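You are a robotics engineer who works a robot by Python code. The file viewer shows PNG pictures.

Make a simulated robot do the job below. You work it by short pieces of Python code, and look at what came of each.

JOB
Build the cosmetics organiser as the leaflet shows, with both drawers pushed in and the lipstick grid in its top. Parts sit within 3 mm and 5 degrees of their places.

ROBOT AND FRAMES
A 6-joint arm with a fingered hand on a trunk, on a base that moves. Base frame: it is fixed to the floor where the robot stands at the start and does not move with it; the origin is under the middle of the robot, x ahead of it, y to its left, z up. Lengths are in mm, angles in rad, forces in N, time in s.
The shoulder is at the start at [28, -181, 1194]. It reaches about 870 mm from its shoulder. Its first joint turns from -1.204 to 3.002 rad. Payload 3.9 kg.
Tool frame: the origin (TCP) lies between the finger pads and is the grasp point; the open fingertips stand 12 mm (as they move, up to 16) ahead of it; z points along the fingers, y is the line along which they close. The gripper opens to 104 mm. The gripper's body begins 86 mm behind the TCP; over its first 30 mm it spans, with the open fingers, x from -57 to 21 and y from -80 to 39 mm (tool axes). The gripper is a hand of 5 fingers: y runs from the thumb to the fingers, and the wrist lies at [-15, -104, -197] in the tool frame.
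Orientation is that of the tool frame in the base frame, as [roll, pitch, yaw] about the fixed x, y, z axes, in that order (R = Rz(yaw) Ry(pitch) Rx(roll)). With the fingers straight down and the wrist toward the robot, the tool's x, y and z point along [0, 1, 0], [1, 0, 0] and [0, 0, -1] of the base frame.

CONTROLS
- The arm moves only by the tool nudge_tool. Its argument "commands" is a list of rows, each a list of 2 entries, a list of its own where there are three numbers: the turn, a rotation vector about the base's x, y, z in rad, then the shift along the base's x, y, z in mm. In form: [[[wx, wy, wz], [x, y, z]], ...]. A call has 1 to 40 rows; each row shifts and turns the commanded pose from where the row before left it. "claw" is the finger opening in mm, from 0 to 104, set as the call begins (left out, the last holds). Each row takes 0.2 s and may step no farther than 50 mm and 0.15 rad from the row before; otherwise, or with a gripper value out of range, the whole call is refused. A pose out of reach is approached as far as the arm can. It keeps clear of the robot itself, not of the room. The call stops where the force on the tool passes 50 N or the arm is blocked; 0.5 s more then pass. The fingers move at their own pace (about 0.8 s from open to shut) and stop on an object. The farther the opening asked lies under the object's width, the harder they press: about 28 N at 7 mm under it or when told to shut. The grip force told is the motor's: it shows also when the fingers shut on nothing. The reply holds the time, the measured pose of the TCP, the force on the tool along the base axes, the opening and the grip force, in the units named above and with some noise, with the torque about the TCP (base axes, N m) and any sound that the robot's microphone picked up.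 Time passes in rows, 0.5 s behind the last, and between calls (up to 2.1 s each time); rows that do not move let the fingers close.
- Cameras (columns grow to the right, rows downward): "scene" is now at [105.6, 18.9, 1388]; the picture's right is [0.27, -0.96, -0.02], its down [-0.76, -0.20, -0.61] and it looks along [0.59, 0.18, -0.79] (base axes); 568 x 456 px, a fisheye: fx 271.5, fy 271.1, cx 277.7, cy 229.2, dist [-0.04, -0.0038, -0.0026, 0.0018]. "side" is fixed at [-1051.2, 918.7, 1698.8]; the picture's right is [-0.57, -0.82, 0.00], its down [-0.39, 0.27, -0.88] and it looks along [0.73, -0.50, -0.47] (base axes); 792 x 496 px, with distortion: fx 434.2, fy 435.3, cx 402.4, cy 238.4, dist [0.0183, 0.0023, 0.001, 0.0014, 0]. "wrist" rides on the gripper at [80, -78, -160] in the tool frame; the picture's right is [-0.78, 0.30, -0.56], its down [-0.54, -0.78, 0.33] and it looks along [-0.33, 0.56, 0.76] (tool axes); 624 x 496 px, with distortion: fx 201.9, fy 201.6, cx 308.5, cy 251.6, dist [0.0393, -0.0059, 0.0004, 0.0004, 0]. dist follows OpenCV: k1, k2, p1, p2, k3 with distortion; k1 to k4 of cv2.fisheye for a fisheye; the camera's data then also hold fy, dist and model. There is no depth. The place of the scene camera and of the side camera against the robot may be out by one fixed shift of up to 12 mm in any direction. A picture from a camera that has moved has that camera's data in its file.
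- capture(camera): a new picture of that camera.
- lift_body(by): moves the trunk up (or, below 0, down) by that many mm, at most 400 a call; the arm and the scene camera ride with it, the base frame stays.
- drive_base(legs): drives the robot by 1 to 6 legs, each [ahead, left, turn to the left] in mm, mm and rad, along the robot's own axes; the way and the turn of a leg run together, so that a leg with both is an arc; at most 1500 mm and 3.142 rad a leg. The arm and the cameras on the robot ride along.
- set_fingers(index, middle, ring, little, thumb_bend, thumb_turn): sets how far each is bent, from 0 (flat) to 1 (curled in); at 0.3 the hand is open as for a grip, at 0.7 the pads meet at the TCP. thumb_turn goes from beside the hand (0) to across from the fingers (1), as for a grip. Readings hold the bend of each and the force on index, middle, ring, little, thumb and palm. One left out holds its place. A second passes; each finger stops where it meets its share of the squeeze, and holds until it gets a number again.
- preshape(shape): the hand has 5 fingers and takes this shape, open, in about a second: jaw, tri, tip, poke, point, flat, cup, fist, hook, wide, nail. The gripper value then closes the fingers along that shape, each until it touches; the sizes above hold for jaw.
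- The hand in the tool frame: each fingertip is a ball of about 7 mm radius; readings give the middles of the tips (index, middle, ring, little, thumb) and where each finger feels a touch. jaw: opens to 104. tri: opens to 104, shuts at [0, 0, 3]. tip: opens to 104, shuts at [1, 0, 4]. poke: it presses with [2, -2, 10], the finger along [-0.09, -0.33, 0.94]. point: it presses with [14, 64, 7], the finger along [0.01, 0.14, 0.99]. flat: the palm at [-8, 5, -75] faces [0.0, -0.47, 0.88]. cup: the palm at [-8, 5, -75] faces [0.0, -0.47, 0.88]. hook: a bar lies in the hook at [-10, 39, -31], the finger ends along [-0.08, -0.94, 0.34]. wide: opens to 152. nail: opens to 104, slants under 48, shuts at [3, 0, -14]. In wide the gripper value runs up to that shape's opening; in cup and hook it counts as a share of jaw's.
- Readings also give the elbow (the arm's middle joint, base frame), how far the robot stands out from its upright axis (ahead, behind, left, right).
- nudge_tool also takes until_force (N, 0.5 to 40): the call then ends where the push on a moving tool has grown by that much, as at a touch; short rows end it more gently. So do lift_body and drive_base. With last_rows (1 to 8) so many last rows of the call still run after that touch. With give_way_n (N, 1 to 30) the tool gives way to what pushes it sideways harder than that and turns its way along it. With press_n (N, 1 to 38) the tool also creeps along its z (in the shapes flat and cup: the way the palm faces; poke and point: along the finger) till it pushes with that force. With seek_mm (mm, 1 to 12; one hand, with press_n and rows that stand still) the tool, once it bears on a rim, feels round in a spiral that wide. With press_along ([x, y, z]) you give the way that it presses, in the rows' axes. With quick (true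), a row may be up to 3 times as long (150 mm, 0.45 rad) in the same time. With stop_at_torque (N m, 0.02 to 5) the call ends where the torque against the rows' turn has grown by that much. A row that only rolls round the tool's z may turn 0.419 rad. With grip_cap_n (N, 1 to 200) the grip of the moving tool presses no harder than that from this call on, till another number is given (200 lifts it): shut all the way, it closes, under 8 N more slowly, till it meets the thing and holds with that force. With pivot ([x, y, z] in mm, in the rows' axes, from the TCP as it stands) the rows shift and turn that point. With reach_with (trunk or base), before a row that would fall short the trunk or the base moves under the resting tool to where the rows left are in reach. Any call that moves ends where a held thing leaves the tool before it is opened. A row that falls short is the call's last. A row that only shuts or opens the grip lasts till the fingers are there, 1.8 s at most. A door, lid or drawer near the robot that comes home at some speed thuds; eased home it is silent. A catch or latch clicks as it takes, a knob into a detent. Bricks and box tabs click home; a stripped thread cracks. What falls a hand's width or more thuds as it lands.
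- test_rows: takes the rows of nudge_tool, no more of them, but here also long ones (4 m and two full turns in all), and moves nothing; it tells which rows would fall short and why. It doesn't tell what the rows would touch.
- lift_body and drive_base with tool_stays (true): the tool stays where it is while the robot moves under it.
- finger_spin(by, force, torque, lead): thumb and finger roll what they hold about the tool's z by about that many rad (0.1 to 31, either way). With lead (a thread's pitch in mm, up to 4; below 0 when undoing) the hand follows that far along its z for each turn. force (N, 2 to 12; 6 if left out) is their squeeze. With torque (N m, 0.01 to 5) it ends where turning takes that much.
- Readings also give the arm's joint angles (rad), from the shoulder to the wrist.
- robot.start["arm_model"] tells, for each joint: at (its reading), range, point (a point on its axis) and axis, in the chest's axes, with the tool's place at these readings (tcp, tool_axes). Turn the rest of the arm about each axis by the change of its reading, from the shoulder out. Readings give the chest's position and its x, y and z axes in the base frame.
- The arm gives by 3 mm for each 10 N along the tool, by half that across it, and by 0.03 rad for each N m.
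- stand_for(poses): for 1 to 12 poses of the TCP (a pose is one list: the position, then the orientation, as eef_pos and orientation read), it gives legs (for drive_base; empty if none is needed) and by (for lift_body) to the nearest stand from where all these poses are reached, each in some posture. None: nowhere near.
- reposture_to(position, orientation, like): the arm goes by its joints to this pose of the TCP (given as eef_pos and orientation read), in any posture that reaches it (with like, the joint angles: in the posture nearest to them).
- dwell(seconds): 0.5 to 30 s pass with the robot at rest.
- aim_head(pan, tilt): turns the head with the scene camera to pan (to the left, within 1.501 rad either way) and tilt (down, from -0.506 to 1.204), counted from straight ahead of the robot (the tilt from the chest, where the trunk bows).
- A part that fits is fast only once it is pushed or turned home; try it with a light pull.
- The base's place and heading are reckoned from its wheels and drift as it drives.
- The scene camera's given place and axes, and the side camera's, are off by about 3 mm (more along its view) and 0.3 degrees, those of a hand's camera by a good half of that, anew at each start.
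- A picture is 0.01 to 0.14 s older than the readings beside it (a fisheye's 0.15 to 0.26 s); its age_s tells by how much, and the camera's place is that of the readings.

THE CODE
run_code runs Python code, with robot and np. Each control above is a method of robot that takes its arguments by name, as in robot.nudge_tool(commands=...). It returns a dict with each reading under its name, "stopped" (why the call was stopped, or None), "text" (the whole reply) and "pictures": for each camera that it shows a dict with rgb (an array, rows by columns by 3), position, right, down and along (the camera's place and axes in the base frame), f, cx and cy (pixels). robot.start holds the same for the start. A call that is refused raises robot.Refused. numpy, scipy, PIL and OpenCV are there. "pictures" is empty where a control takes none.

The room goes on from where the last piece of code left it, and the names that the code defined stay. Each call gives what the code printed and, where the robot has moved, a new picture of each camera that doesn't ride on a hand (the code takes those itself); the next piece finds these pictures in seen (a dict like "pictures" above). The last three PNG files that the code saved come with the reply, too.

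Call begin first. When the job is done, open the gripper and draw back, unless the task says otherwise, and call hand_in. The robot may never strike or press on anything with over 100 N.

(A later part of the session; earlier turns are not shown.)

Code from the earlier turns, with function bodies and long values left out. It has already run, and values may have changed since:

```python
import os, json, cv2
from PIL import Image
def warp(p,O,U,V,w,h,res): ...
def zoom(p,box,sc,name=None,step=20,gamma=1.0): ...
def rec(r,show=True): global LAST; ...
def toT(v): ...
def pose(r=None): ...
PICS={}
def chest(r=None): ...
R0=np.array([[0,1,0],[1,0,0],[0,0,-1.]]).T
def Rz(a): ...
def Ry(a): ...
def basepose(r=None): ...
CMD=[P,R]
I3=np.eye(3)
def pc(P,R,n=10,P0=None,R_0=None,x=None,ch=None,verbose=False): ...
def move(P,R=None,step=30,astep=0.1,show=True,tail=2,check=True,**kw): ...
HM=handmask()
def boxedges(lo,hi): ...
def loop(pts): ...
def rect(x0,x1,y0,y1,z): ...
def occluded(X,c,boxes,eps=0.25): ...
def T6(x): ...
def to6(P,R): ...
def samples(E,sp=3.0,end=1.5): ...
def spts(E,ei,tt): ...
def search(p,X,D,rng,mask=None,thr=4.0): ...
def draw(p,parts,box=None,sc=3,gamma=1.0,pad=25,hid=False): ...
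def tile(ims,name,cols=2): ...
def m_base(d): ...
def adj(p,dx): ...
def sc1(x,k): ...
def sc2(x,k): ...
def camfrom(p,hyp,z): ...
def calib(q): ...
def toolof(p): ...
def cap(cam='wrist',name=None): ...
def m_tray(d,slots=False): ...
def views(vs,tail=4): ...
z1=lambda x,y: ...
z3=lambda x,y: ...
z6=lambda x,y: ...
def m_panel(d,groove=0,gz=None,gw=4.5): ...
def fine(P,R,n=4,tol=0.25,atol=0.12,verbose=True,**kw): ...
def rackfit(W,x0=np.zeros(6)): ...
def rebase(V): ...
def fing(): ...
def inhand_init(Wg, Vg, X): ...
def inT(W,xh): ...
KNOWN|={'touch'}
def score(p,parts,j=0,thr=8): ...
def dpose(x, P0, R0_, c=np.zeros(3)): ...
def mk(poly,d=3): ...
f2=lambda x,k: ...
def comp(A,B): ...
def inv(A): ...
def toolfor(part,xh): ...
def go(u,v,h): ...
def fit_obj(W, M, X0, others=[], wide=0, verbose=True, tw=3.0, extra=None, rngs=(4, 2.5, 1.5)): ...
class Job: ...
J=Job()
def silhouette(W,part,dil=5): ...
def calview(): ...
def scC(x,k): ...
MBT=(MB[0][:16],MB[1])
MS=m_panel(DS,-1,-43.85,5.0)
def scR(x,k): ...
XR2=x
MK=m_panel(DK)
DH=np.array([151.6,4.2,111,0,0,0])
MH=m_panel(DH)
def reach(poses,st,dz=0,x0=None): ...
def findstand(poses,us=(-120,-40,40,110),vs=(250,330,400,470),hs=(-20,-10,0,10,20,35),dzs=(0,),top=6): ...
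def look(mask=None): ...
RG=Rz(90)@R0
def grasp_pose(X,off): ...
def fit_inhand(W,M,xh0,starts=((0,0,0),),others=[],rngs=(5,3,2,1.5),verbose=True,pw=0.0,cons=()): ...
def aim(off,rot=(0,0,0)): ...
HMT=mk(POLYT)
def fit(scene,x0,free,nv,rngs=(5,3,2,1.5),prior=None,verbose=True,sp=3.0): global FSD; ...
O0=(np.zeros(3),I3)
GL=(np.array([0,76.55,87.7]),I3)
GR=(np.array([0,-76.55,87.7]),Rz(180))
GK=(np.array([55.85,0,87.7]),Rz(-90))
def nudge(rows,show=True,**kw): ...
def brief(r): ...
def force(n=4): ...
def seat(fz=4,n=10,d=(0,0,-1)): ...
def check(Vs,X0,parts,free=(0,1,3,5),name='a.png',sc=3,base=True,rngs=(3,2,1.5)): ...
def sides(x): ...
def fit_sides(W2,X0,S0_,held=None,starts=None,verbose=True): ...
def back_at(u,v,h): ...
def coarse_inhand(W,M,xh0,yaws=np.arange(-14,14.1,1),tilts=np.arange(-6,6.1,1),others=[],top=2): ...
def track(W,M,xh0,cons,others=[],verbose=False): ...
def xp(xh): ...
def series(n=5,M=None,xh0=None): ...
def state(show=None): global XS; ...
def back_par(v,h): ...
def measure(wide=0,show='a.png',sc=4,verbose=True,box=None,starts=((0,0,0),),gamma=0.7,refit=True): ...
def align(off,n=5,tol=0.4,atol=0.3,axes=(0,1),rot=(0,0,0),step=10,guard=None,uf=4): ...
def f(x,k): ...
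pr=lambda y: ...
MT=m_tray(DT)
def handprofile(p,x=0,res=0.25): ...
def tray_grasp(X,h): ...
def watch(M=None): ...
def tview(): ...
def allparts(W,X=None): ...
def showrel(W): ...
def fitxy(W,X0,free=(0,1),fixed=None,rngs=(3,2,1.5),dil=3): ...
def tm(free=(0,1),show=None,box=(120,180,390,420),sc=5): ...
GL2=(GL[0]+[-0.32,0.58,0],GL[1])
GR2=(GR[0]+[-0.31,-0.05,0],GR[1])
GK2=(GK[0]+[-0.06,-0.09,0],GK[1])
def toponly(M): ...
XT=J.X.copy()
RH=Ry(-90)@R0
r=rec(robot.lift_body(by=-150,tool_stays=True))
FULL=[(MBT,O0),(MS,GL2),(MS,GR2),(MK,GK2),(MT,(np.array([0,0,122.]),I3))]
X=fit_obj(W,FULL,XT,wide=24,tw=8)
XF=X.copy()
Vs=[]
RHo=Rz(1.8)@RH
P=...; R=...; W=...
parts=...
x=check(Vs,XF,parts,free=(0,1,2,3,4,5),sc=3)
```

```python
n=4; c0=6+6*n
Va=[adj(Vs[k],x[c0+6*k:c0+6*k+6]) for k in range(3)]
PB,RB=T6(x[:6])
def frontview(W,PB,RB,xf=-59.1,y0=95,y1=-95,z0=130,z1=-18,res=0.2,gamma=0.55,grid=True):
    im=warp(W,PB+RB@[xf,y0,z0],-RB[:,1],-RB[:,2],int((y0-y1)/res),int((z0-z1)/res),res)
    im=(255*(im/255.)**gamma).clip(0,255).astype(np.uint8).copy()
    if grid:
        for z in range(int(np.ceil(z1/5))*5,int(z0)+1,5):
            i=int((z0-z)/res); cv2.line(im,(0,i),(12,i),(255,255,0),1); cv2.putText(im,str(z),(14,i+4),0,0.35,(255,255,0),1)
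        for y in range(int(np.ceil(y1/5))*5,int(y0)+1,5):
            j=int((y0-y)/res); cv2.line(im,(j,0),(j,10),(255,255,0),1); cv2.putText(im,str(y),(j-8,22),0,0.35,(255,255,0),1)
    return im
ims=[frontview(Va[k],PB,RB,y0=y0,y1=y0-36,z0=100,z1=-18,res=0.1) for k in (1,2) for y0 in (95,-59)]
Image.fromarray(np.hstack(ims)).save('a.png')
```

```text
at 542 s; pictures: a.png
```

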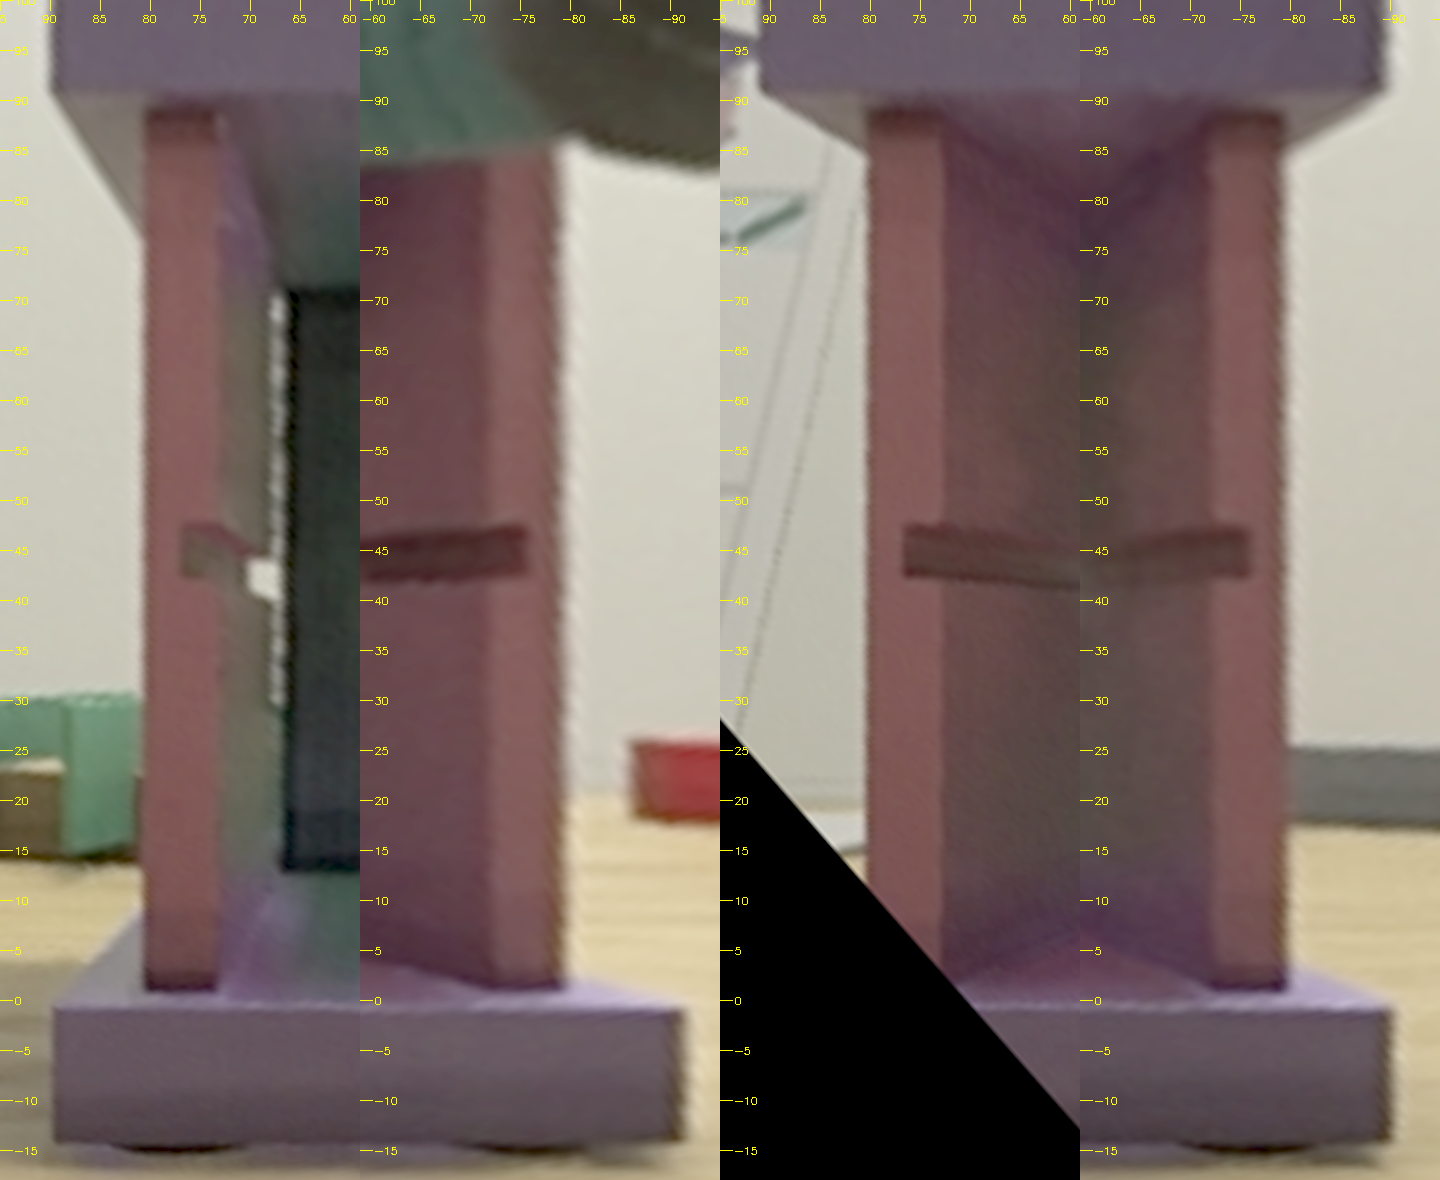

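```python
def m_front(d):
    yi,yo,H,g0,g1,yg,xt,xp_,ht,xb,yt,yp,tp=d; xf=-59.1; E=[]; Bx=[]
    for sg in(1,-1):
        E+=loop([(xf,sg*y_,z_) for y_,z_ in [(yo,0),(yo,H),(yi,H),(yi,g1),(yg,g1),(yg,g0),(yi,g0),(yi,0)]])
        E+=[(np.array([xf,sg*yi,z_]),np.array([xb,sg*yi,z_])) for z_ in (g0,g1)]
        lo,hi=sorted((sg*yi,sg*yo)); l2,h2=sorted((sg*yg,sg*yo))
        Bx+=[((xf,lo,0),(59.1,hi,g0)),((xf,lo,g1),(59.1,hi,H)),((xf,l2,0),(59.1,h2,H))]
    E+=[(np.array([xb,-yi+1,z_]),np.array([xb,yi-1,z_])) for z_ in (0,H)]
    Bx+=[((xb,-yi,0),(xb+6,yi,H))]
    lo,hi=(xt,yt-89,H),(xt+130.2,yt+89,H+ht); E+=boxedges(lo,hi); Bx+=[(lo,hi)]
    lo,hi=(xp_,yp-89,-tp),(xp_+130,yp+89,0); E+=boxedges(lo,hi); Bx+=[(lo,hi)]
    return E,Bx
DF=np.array([72.4,80.2,88,41.4,46.5,76.4,-65,-65,34.3,52.85,0,0,13])
V4=Vs+[PICS['f1']]
def f(y,k): return adj(V4[k],y[19+6*k:25+6*k]),[(*m_front(y[6:19]),*T6(y))]
y=np.r_[x[:6]+[1,0.3,1,0,0,0],DF,x[c0:],np.zeros(6)]
pr=lambda y:np.r_[(y[19:].reshape(-1,6)*[.3,.3,.3,6,6,6]).ravel(),y[3:5]*8,(y[6:19]-DF)*np.array([.2,.2,.2,.2,.2,.2,3,3,1,1,.5,.5,.2])]
y=fit(f,y,[0,1,2,5]+[19+6*k+j for k in range(4) for j in range(3)],4,rngs=(3,2),prior=pr,sp=1.5)
y=fit(f,y,range(len(y)),4,rngs=(2,1.5,1.5),prior=pr,sp=1.5)
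print(y[:6]); print(y[6:19]); print(FSD[6:19]); print(y[19:].reshape(-1,6))
DF=y[6:19].copy(); MF=m_front(DF); XF=y[:6].copy()
tile([draw(*f(y,k),sc=3,gamma=.6,pad=8) for k in range(4)],'a.png',2)
```

```text
n 4347 med 0.25 per [(890, 0.24), (1136, 0.26), (1224, 0.27), (1097, 0.24)]
n 4354 med 0.1 per [(903, 0.11), (1143, 0.09), (1204, 0.09), (1104, 0.12)]
[517.28 326.91 796.44   0.07   0.02   1.55]
[ 73.06  80.8   90.01  42.31  47.86  77.03 -64.88 -65.17  34.19  54.8    0.38   0.01  13.12]
[0.08 0.08 0.08 0.07 0.09 0.16 0.16 0.17 0.08 0.35 0.08 0.09 0.04]
[[ 0.56 -1.59  0.45  0.02  0.03  0.06]
 [ 0.11  0.95 -0.46 -0.03  0.06  0.05]
 [-0.89  1.51 -1.05 -0.08 -0.05 -0.03]
 [ 0.41 -0.98  0.72 -0.02 -0.03  0.01]]
at 542 s; pictures: a.png
```

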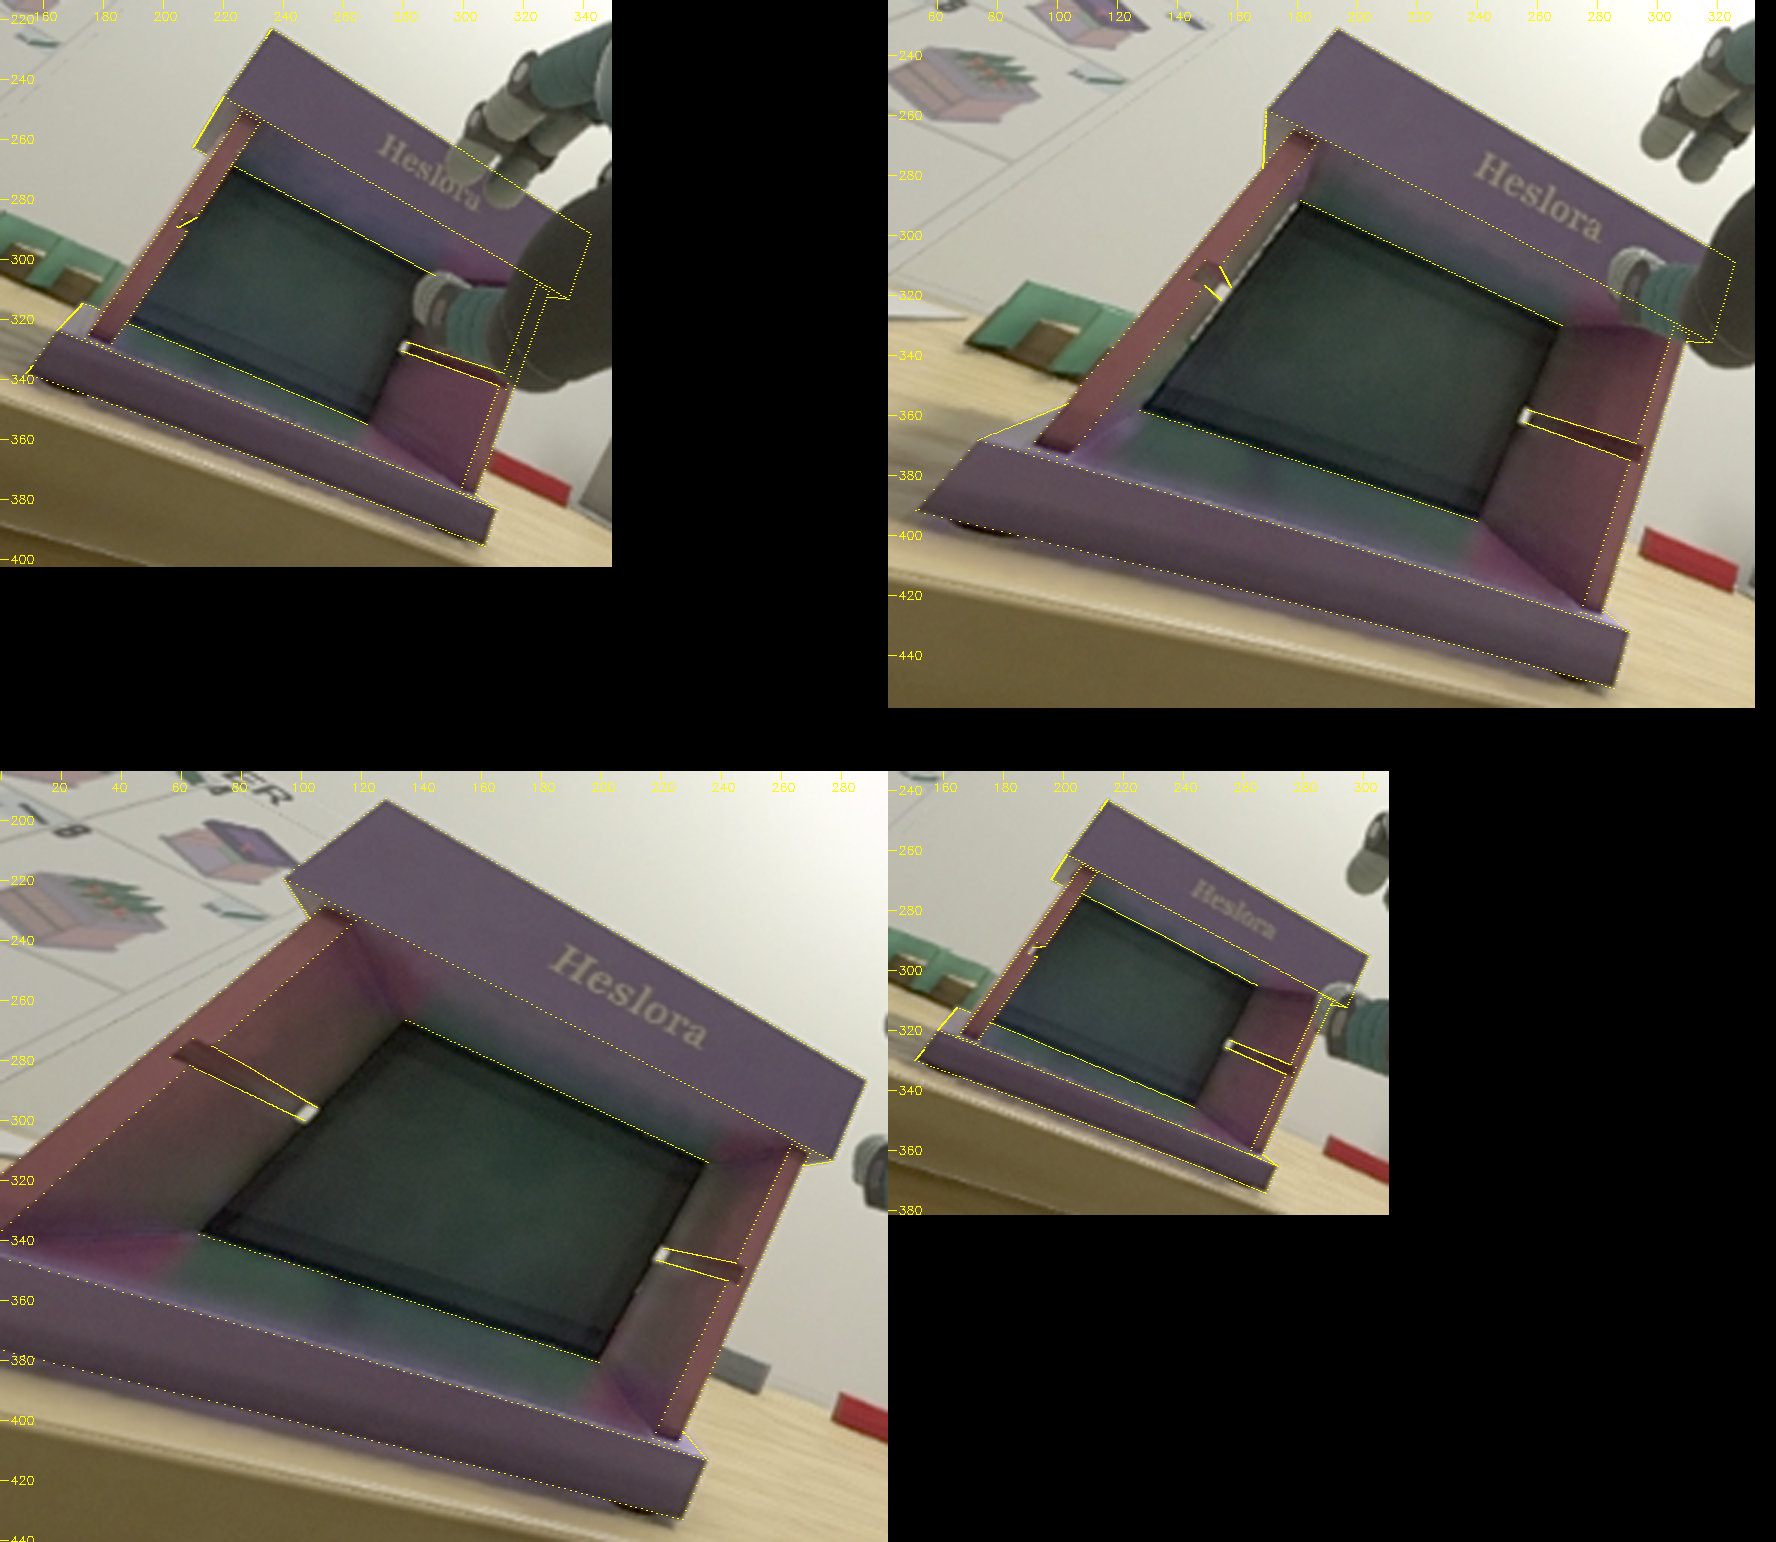

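```python
ims=[]
for zc in (798,886.5):
    move([395,246,zc+76],RHo,until_force=6,tail=3); W=look(HM); print(W['position'])
    X=fit_obj(W,MF,XF,tw=8,verbose=False); print(X, T6(X)[1].T@(W['position']-X[:3]))
    PICS['g%d'%zc]=W
    ims.append(frontview(W,*T6(X),xf=-59.1,y0=95,y1=-95,z0=105,z1=-18,res=0.16,gamma=.5))
Image.fromarray(np.vstack(ims)).save('a.png')
```

```text
t 543.7 P [394.  246.5 870. ] rpy [ 150.9  -89.9 -148.8] F [0.8 0.5 0.1] M [-0.02 -0.   -0.01] gap 29.4 gf 0.0 stop 
[232.01 321.5  797.51]
[519.05 327.33 798.33   0.04   0.02   1.67] [-287.08    2.55   -0.92]
t 548.0 P [395.  247.6 959. ] rpy [ 152.2  -89.8 -150.1] F [ 0.3 -0.7 -0.2] M [-0.    0.02  0.01] gap 29.4 gf 0.0 stop 
[232.07 321.67 886.06]
[518.04 326.26 799.09   0.06   0.23   1.7 ] [-286.34    3.99   85.79]
at 548 s; pictures: scene, side, a.png
```

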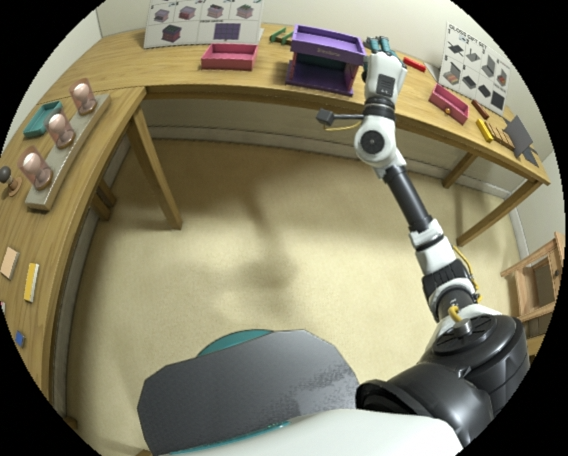

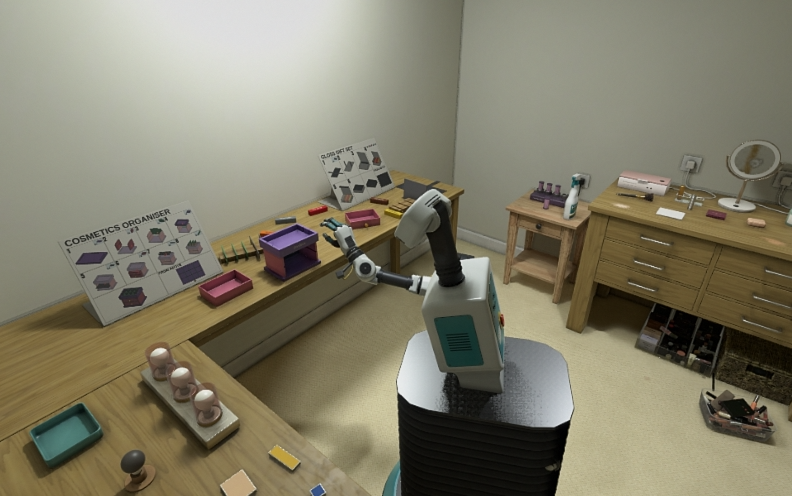

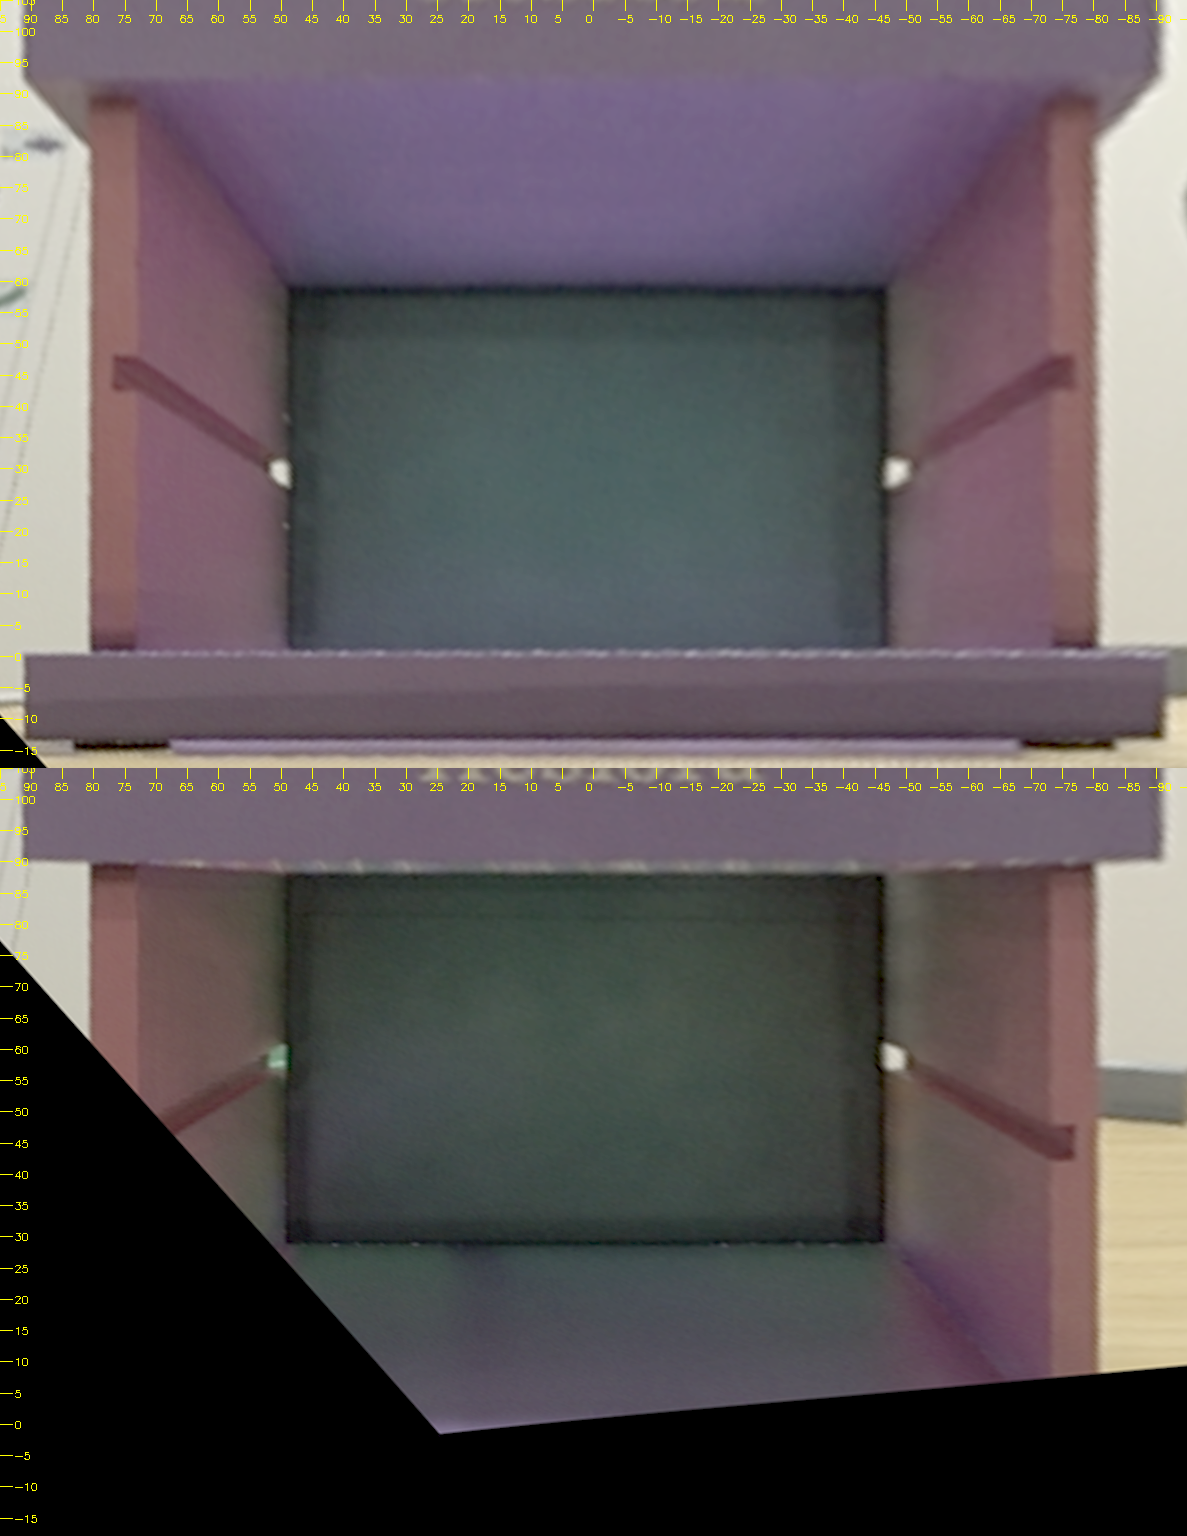

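```python
def nominal(z=1030,a=560,r=280,yaw=0):
    u,v,h=basepose(); return np.array([u,v,z])+Rz(h)@[a,-r,0],Rz(h+yaw)@R0
def trunk(zc,stay=True,n=4):
    for i in range(n):
        d=zc-chest()[0][2]
        if abs(d)<15: break
        r=rec(robot.lift_body(by=float(np.clip(d,-400,400)),tool_stays=stay),False); CMD[0],CMD[1]=pose()
        print('chest',chest()[0].round(),r['stopped'],[l[:150] for l in r['text'].split('\n') if l.split(':')[0] not in KNOWN])
        if abs(zc-chest()[0][2]-d)<10: break
move([300,290,930],Ry(-60)@R0)
trunk(1200)
move(*nominal(1030))
trunk(1290)
print(LAST['joint angles'])
go(-10,-290,20); brief(LAST)
rec(robot.aim_head(pan=-0.4,tilt=0.85),False)
```

```text
t 549.8 P [299.7 290.2 928.2] rpy [ -0.1 -60.    0.3] F [-0.6  0.2 -0.3] M [-0.06 -0.01  0.01] gap 29.4 gf 0.0 stop 
chest [-319.  343. 1039.] None ['out of reach, approached as far as the arm can: row 1']
chest [-361.  318. 1204.] None []
t 558.3 P [ 274.3  363.4 1031.9] rpy [-0.1 -0.  30.1] F [-0.5 -0.2 -0.2] M [-0.03  0.04  0.01] gap 29.4 gf 0.0 stop 
chest [-372.  312. 1293.] None []
[0.592, 0.164, 0.0, 1.772, 0.162, -1.703, 0.03]
t 566.1 P [ 629.  -365.9 1031.5] rpy [-0.   0.  20.8] F [-0.9 -0.3  0.3] M [0.   0.04 0.05] gap 29.4 gf 0.0 stop 
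base [   4.  -304.9   20.8]
t 566.6 P [ 627.  -365.8 1031.6] rpy [ 0.  -0.1 20.8] F [ 0.2 -0.8 -0.2] M [0.01 0.02 0.01] gap 29.4 gf 0.1 stop
at 568 s; pictures: scene, side
```

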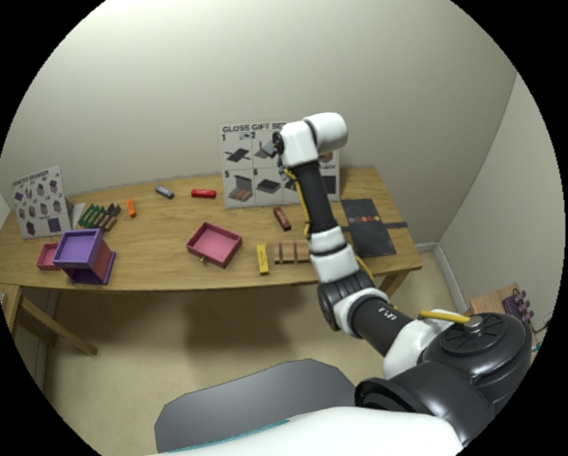

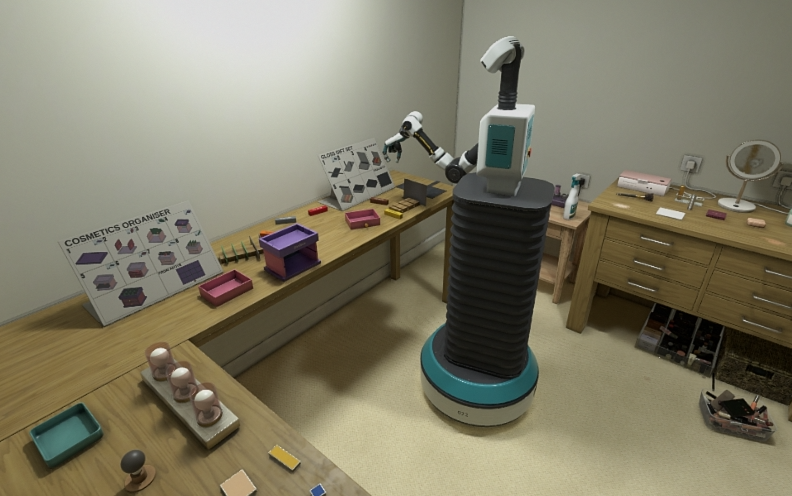

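```python
print(XR2[18:24],DH,MH[1])
XH=XR2[18:24].copy()
P,R=grasp_pose(XH,(0,0,75)); print(P,pc(P,R))
move([P[0],P[1],1020],R); move(P,R,until_force=5)
W=look(HM); PICS['h0']=W
Image.fromarray(draw(W,[(*MH,*T6(XH))],box=(0,0,624,496),sc=2,gamma=.7)).save('a.png')
```

```text
[ 560.44 -495.66  899.64    2.9     0.     -0.19] [151.6   4.2 111.    0.    0.    0. ] [((np.float64(-75.8), np.float64(-2.1), np.float64(-111.0)), (np.float64(75.8), np.float64(2.1), 0))]
[ 560.44 -495.66  974.64] {'err': 0.03, 'mar': 0.32, 'sv': 81.75, 'ez': 1034.0, 'x': array([ 0.4 ,  0.81,  1.63,  1.42, -1.69, -0.99]), 'elbow': array([ 273., -652., 1094.])}
t 570.9 P [ 560.5 -495.1 1020.1] rpy [ 0.1 -0.1 89.9] F [ 0.6 -0.4  0. ] M [0.02 0.02 0.  ] gap 29.4 gf 0.0 stop 
t 573.3 P [ 562.  -492.5  973.5] rpy [ 0.1 -0.2 89.7] F [-0.2 -0.2 -0.5] M [-0.01  0.    0.02] gap 29.4 gf 0.1 stop
at 573 s; pictures: scene, side, a.png
```

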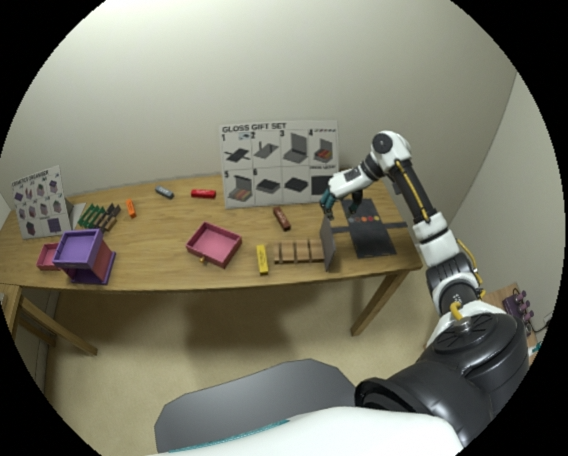

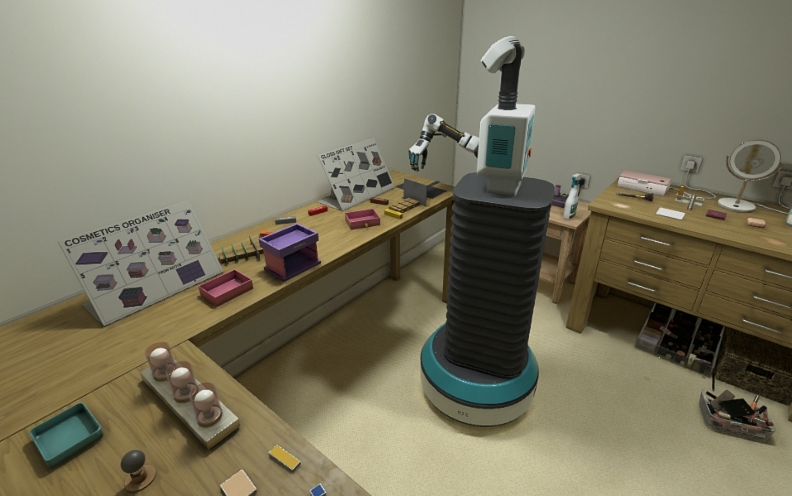

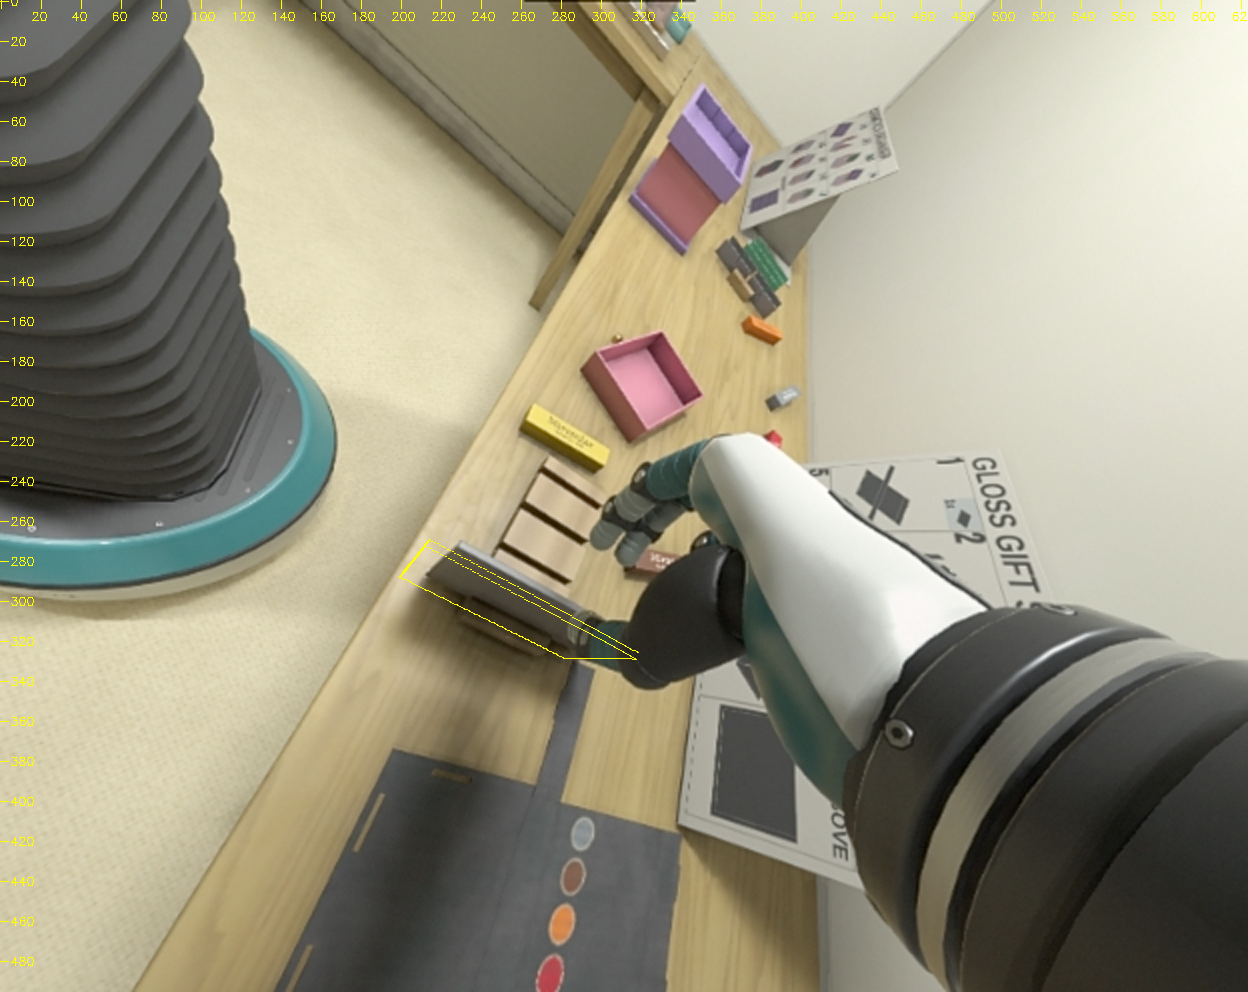

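```python
XH=XH+[17,7,-2,0,0,0]
Vs=[W]
for d in ((50,-40,55),(90,30,60),(60,110,60)):
    P,R=grasp_pose(XH,d); move(P,R,until_force=5,show=False,tail=3); Vs.append(look(HM))
PICS['hv']=Vs
tile([draw(V,[(*MH,*T6(XH))],sc=3,gamma=.7,pad=25) for V in Vs],'a.png',2)
```

```text
at 586 s; pictures: scene, side, a.png
```

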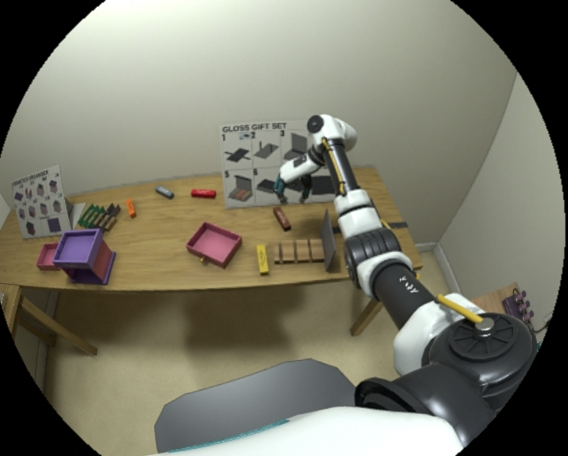

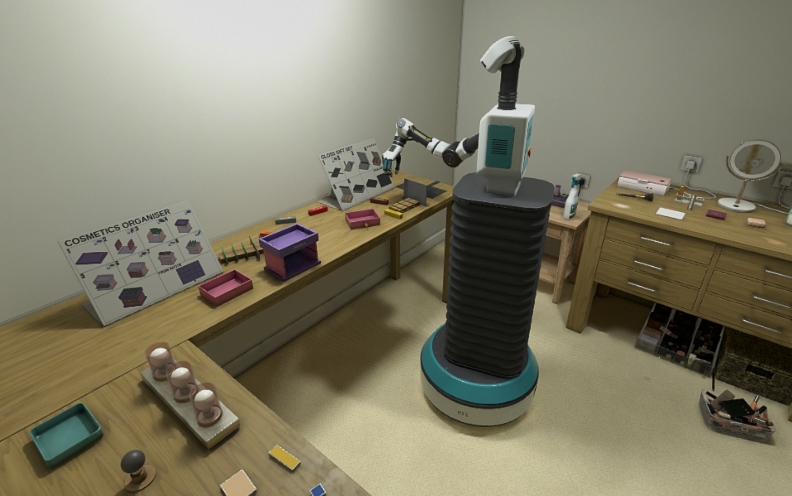

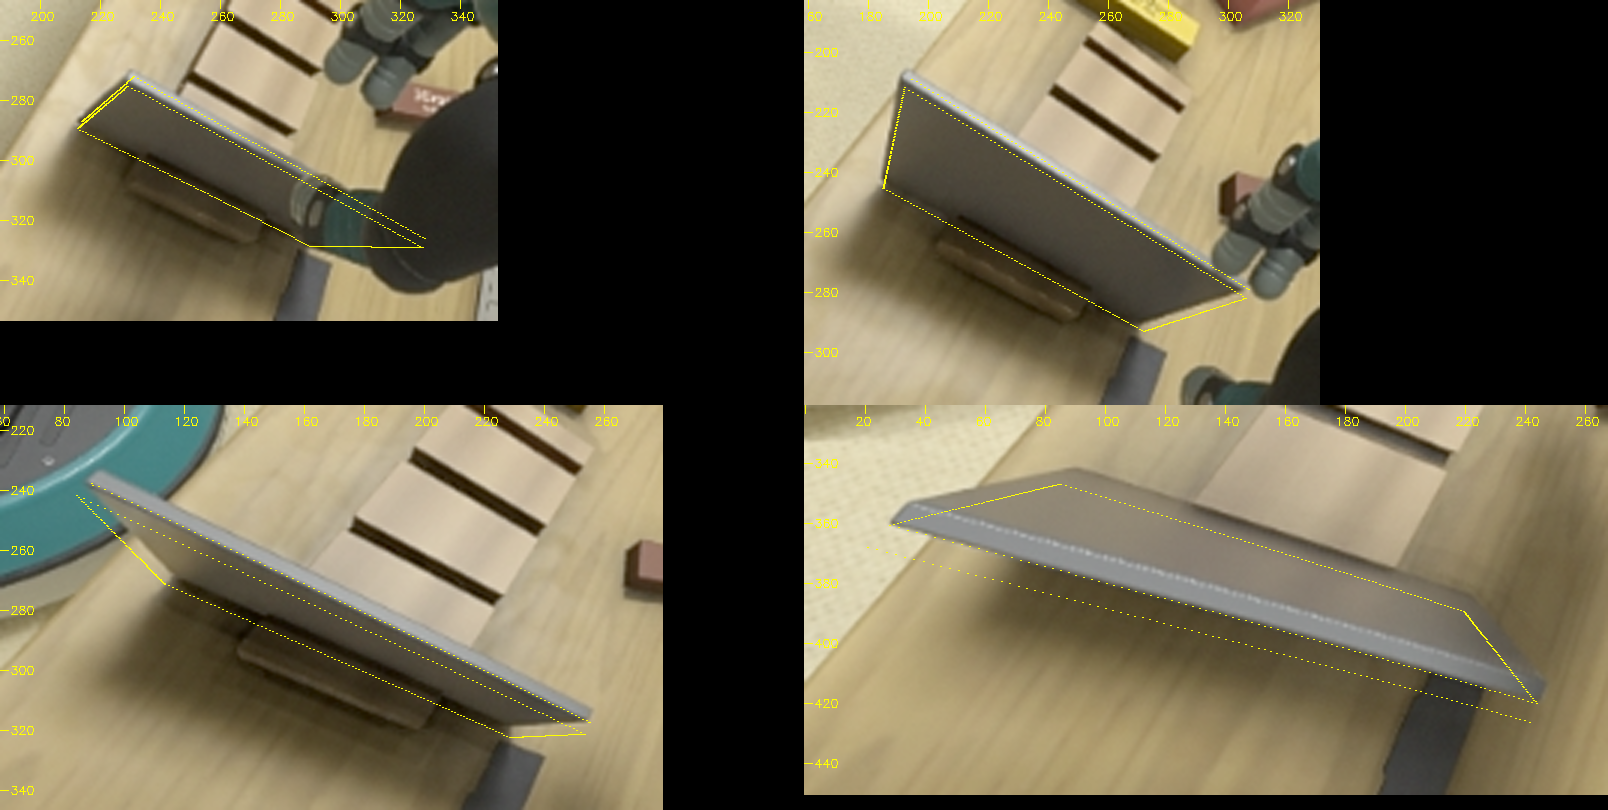

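```python
for V in Vs: print(V['tool'][0].round(1), toolof(V)[0].round(1))
def m_sh(d): return m_panel([d[0],d[1],d[2],0,0,0])
def f(y,k): return adj(Vs[k],y[9+6*k:15+6*k]),[(*m_sh(y[6:9]),*T6(y))]
y=np.r_[XH+[0,3,0,0,0,0],DH[:3],np.zeros(24)]
pr=lambda y:np.r_[(y[9:].reshape(-1,6)*[.4,.4,.4,6,6,6]).ravel(),y[4]*8,(y[6:9]-DH[:3])*0.2]
y=fit(f,y,[0,1,2,3,5]+[9+6*k+j for k in range(4) for j in range(3)],4,rngs=(4,3,2),prior=pr,sp=1.5)
y=fit(f,y,range(len(y)),4,rngs=(2,1.5,1.5),prior=pr,sp=1.5)
print(y[:9],FSD[:9]); print(y[9:].reshape(-1,6))
tile([draw(*f(y,k),sc=3,gamma=.7,pad=15) for k in range(4)],'a.png',2)
```

```text
[ 562.  -492.5  973.5] [ 560.4 -495.7  974.6]
[ 631.  -527.   950.7] [ 627.3 -528.8  952.6]
[ 668.6 -458.2  958.6] [ 667.5 -459.   957.6]
[ 638.2 -379.9  956.2] [ 637.8 -378.9  957.6]
n 1648 med 0.15 per [(337, 0.36), (399, 0.14), (457, 0.15), (455, 0.13)]
n 1659 med 0.11 per [(342, 0.3), (398, 0.1), (460, 0.11), (459, 0.08)]
[ 576.05 -484.98  897.44    3.49   -0.01   -0.06  153.74    4.45  113.74] [0.85 0.94 2.2  0.07 0.06 0.07 1.45 0.06 1.3 ]
[[ 0.09 -0.21  1.04 -0.14 -0.01  0.02]
 [ 1.29 -0.11  0.17  0.06  0.01  0.08]
 [-0.58  0.9   0.46  0.    0.02 -0.03]
 [-0.81 -0.58 -1.66  0.09  0.   -0.09]]
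at 586 s; pictures: a.png
```

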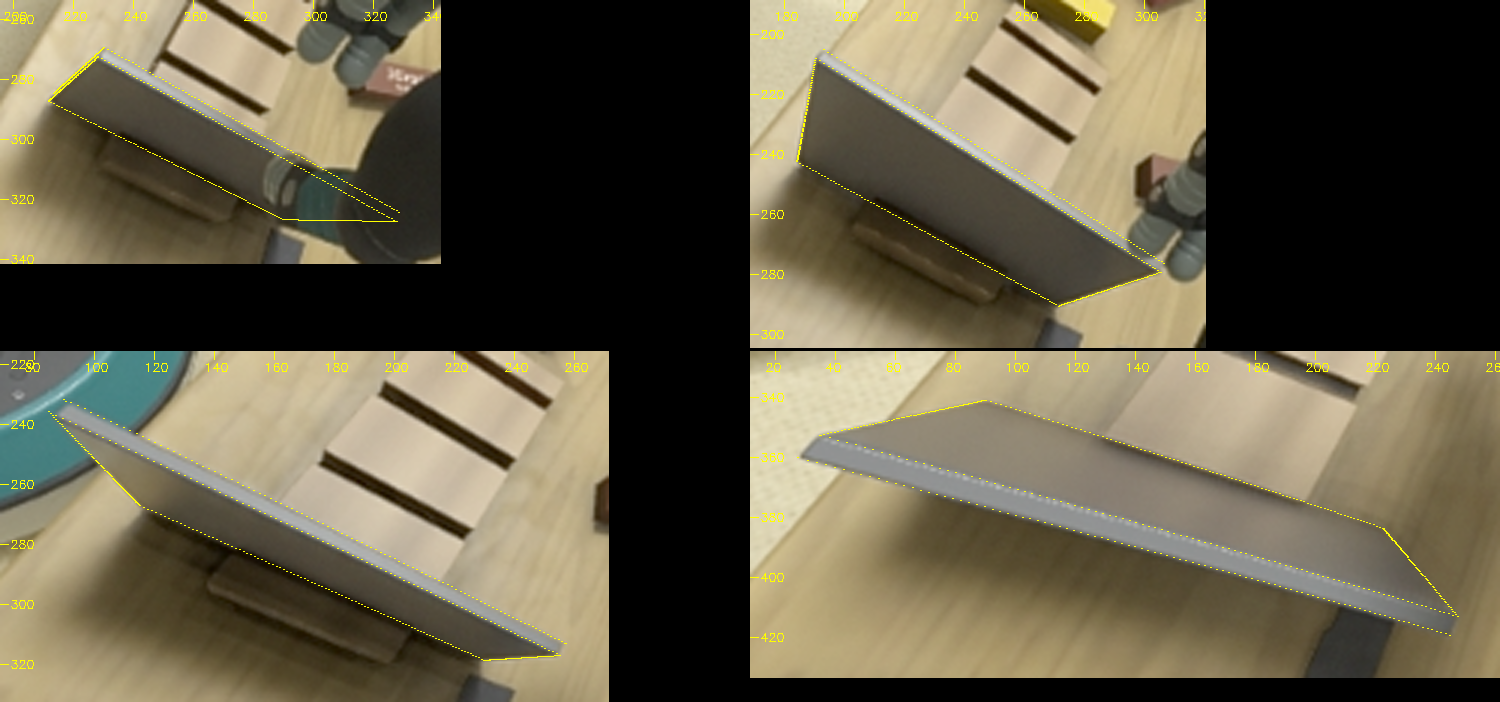

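```python
fing()
DH=np.array([152.8,4.4,113.0,0,0,0]); MH=m_sh(DH)
y[6:9]=DH[:3]; y=fit(f,y,list(range(6))+list(range(9,len(y))),4,rngs=(2,1.5),prior=pr,sp=1.5); XH=y[:6].copy(); print(XH)
def gp(X,off):
    P,R=T6(X); return P+R@np.array(off,float),R@RG
def refit(W,M,X,free=(0,1,2,3,5),rngs=(4,2.5,1.5),pw=(.1,.1,.3,.5,3,.3),others=[]):
    X0=np.array(X,float); x=fit(lambda x,k:(W,[(*M,*T6(x))]+others),X0,list(free),1,rngs=rngs,prior=lambda y:(y-X0)*np.array(pw),sp=1.5); print('refit',x,'score',round(score(W,[(*M,*T6(x))]))); return x
move(*gp(XH,(0,0,60)),until_force=5,show=False); move(*gp(XH,(0,0,22)),until_force=5,tail=3)
W=look(HM); XH1=refit(W,MH,XH)
Image.fromarray(draw(W,[(*MH,*T6(XH1))],sc=5,gamma=.7,pad=25)).save('a.png')
```

```text
tips [[7.7, 21.7, 3.8], [-9.5, 21.9, 4.0], [-25.1, -7.4, -55.1], [-36.8, -8.5, -62.3], [0.3, -23.1, 2.9]] ff [0.0, 0.0, 0.0, 0.0, 0.1, 0.0] bend [0.59, 0.58, 0.95, 0.96, 0.59, 1.0]
n 1651 med 0.11 per [(339, 0.3), (398, 0.1), (457, 0.11), (457, 0.08)]
[ 575.83 -485.31  898.79    3.49   -0.01   -0.07]
t 593.5 P [ 576.6 -486.7  920.7] rpy [-0.1 -3.4 89.7] F [0.1 0.1 0.4] M [0.01 0.01 0.01] gap 29.4 gf 0.1 stop 
n 355 med 0.12 per [(355, 0.12)]
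refit [ 576.27 -484.37  897.71    3.51   -0.01   -0.25] score 135
at 594 s; pictures: scene, side, a.png
```

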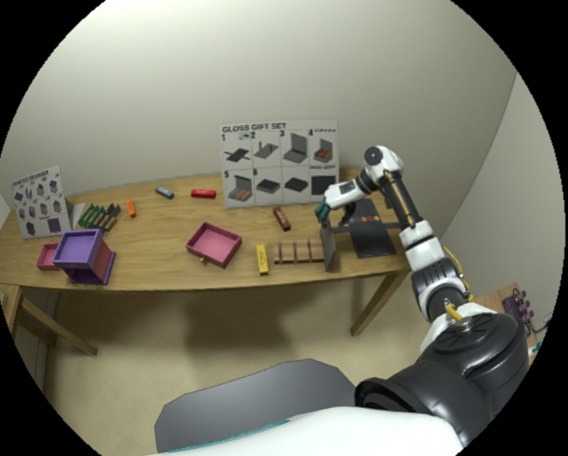

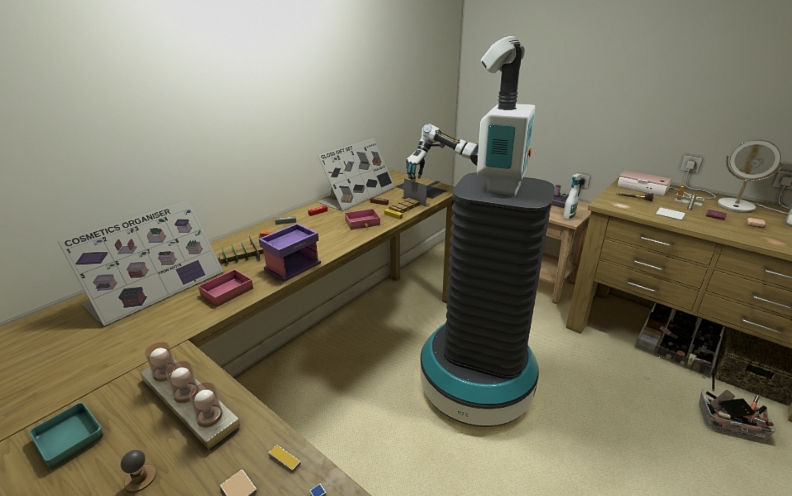

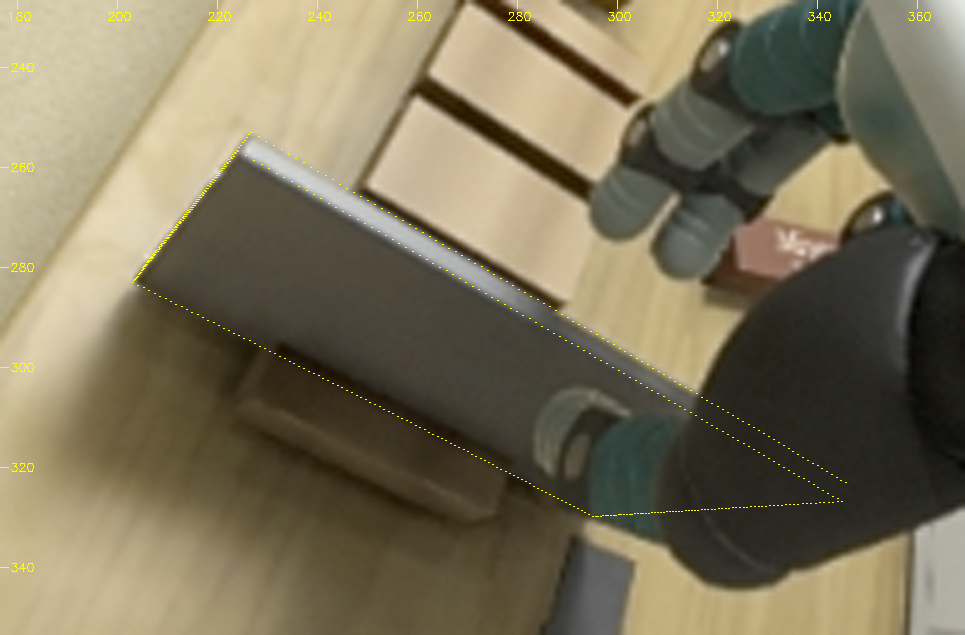

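```python
XH=(XH+XH1)/2
r=move(*gp(XH,(0,0,-27)),step=8,until_force=3,tail=2); fing()
W=look(HM); XH2=refit(W,MH,XH)
def sf(a,b=None,c=None,show=True):
    r=rec(robot.set_fingers(index=a,middle=a-0.01 if b is None else b,thumb_bend=a-0.01 if c is None else c,thumb_turn=1),False)
    if show: print(a,'F',toT(r['force']).round(1),'ff',r['finger forces'],'tips',[r['fingertips'][i] for i in (0,1,4)],'bend',r['bend'])
    return r
if not r['stopped'] and np.abs(XH2-XH)[:2].max()<2.5:
    for a in (0.65,0.70,0.76): sf(a)
W=look(HMT); J.xh=fit_inhand(W,MH,to6(*comp(inv(toolof(W)),T6(XH2)))); print(J.xh)
Image.fromarray(draw(W,[(*MH,*inT(W,J.xh))],sc=5,gamma=.7,pad=25)).save('a.png')
```

```text
t 596.2 P [ 576.8 -482.6  869.7] rpy [-0.1 -3.9 89.8] F [-0.5  0.3 -0.3] M [-0.    0.03  0.  ] gap 29.4 gf 0.2 stop 
tips [[7.7, 21.7, 3.8], [-9.5, 21.9, 4.0], [-25.1, -7.4, -55.1], [-36.8, -8.5, -62.3], [0.3, -23.1, 2.9]] ff [0.0, 0.0, 0.1, 0.0, 0.0, 0.1] bend [0.59, 0.58, 0.95, 0.96, 0.59, 1.0]
n 270 med 0.2 per [(270, 0.2)]
refit [ 577.11 -482.34  897.3     3.71   -0.01    0.51] score 89
n 150 med 0.21 per [(150, 0.21)]
score 98 change [-1.03 14.44 28.39  3.87  0.22 -0.17] sd [ 0.46  5.84 11.5   1.61  0.21  0.46] cons err []
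[ -2.17  18.82   2.76 175.91  -0.32 179.16]
at 596 s; pictures: scene, side, a.png
```

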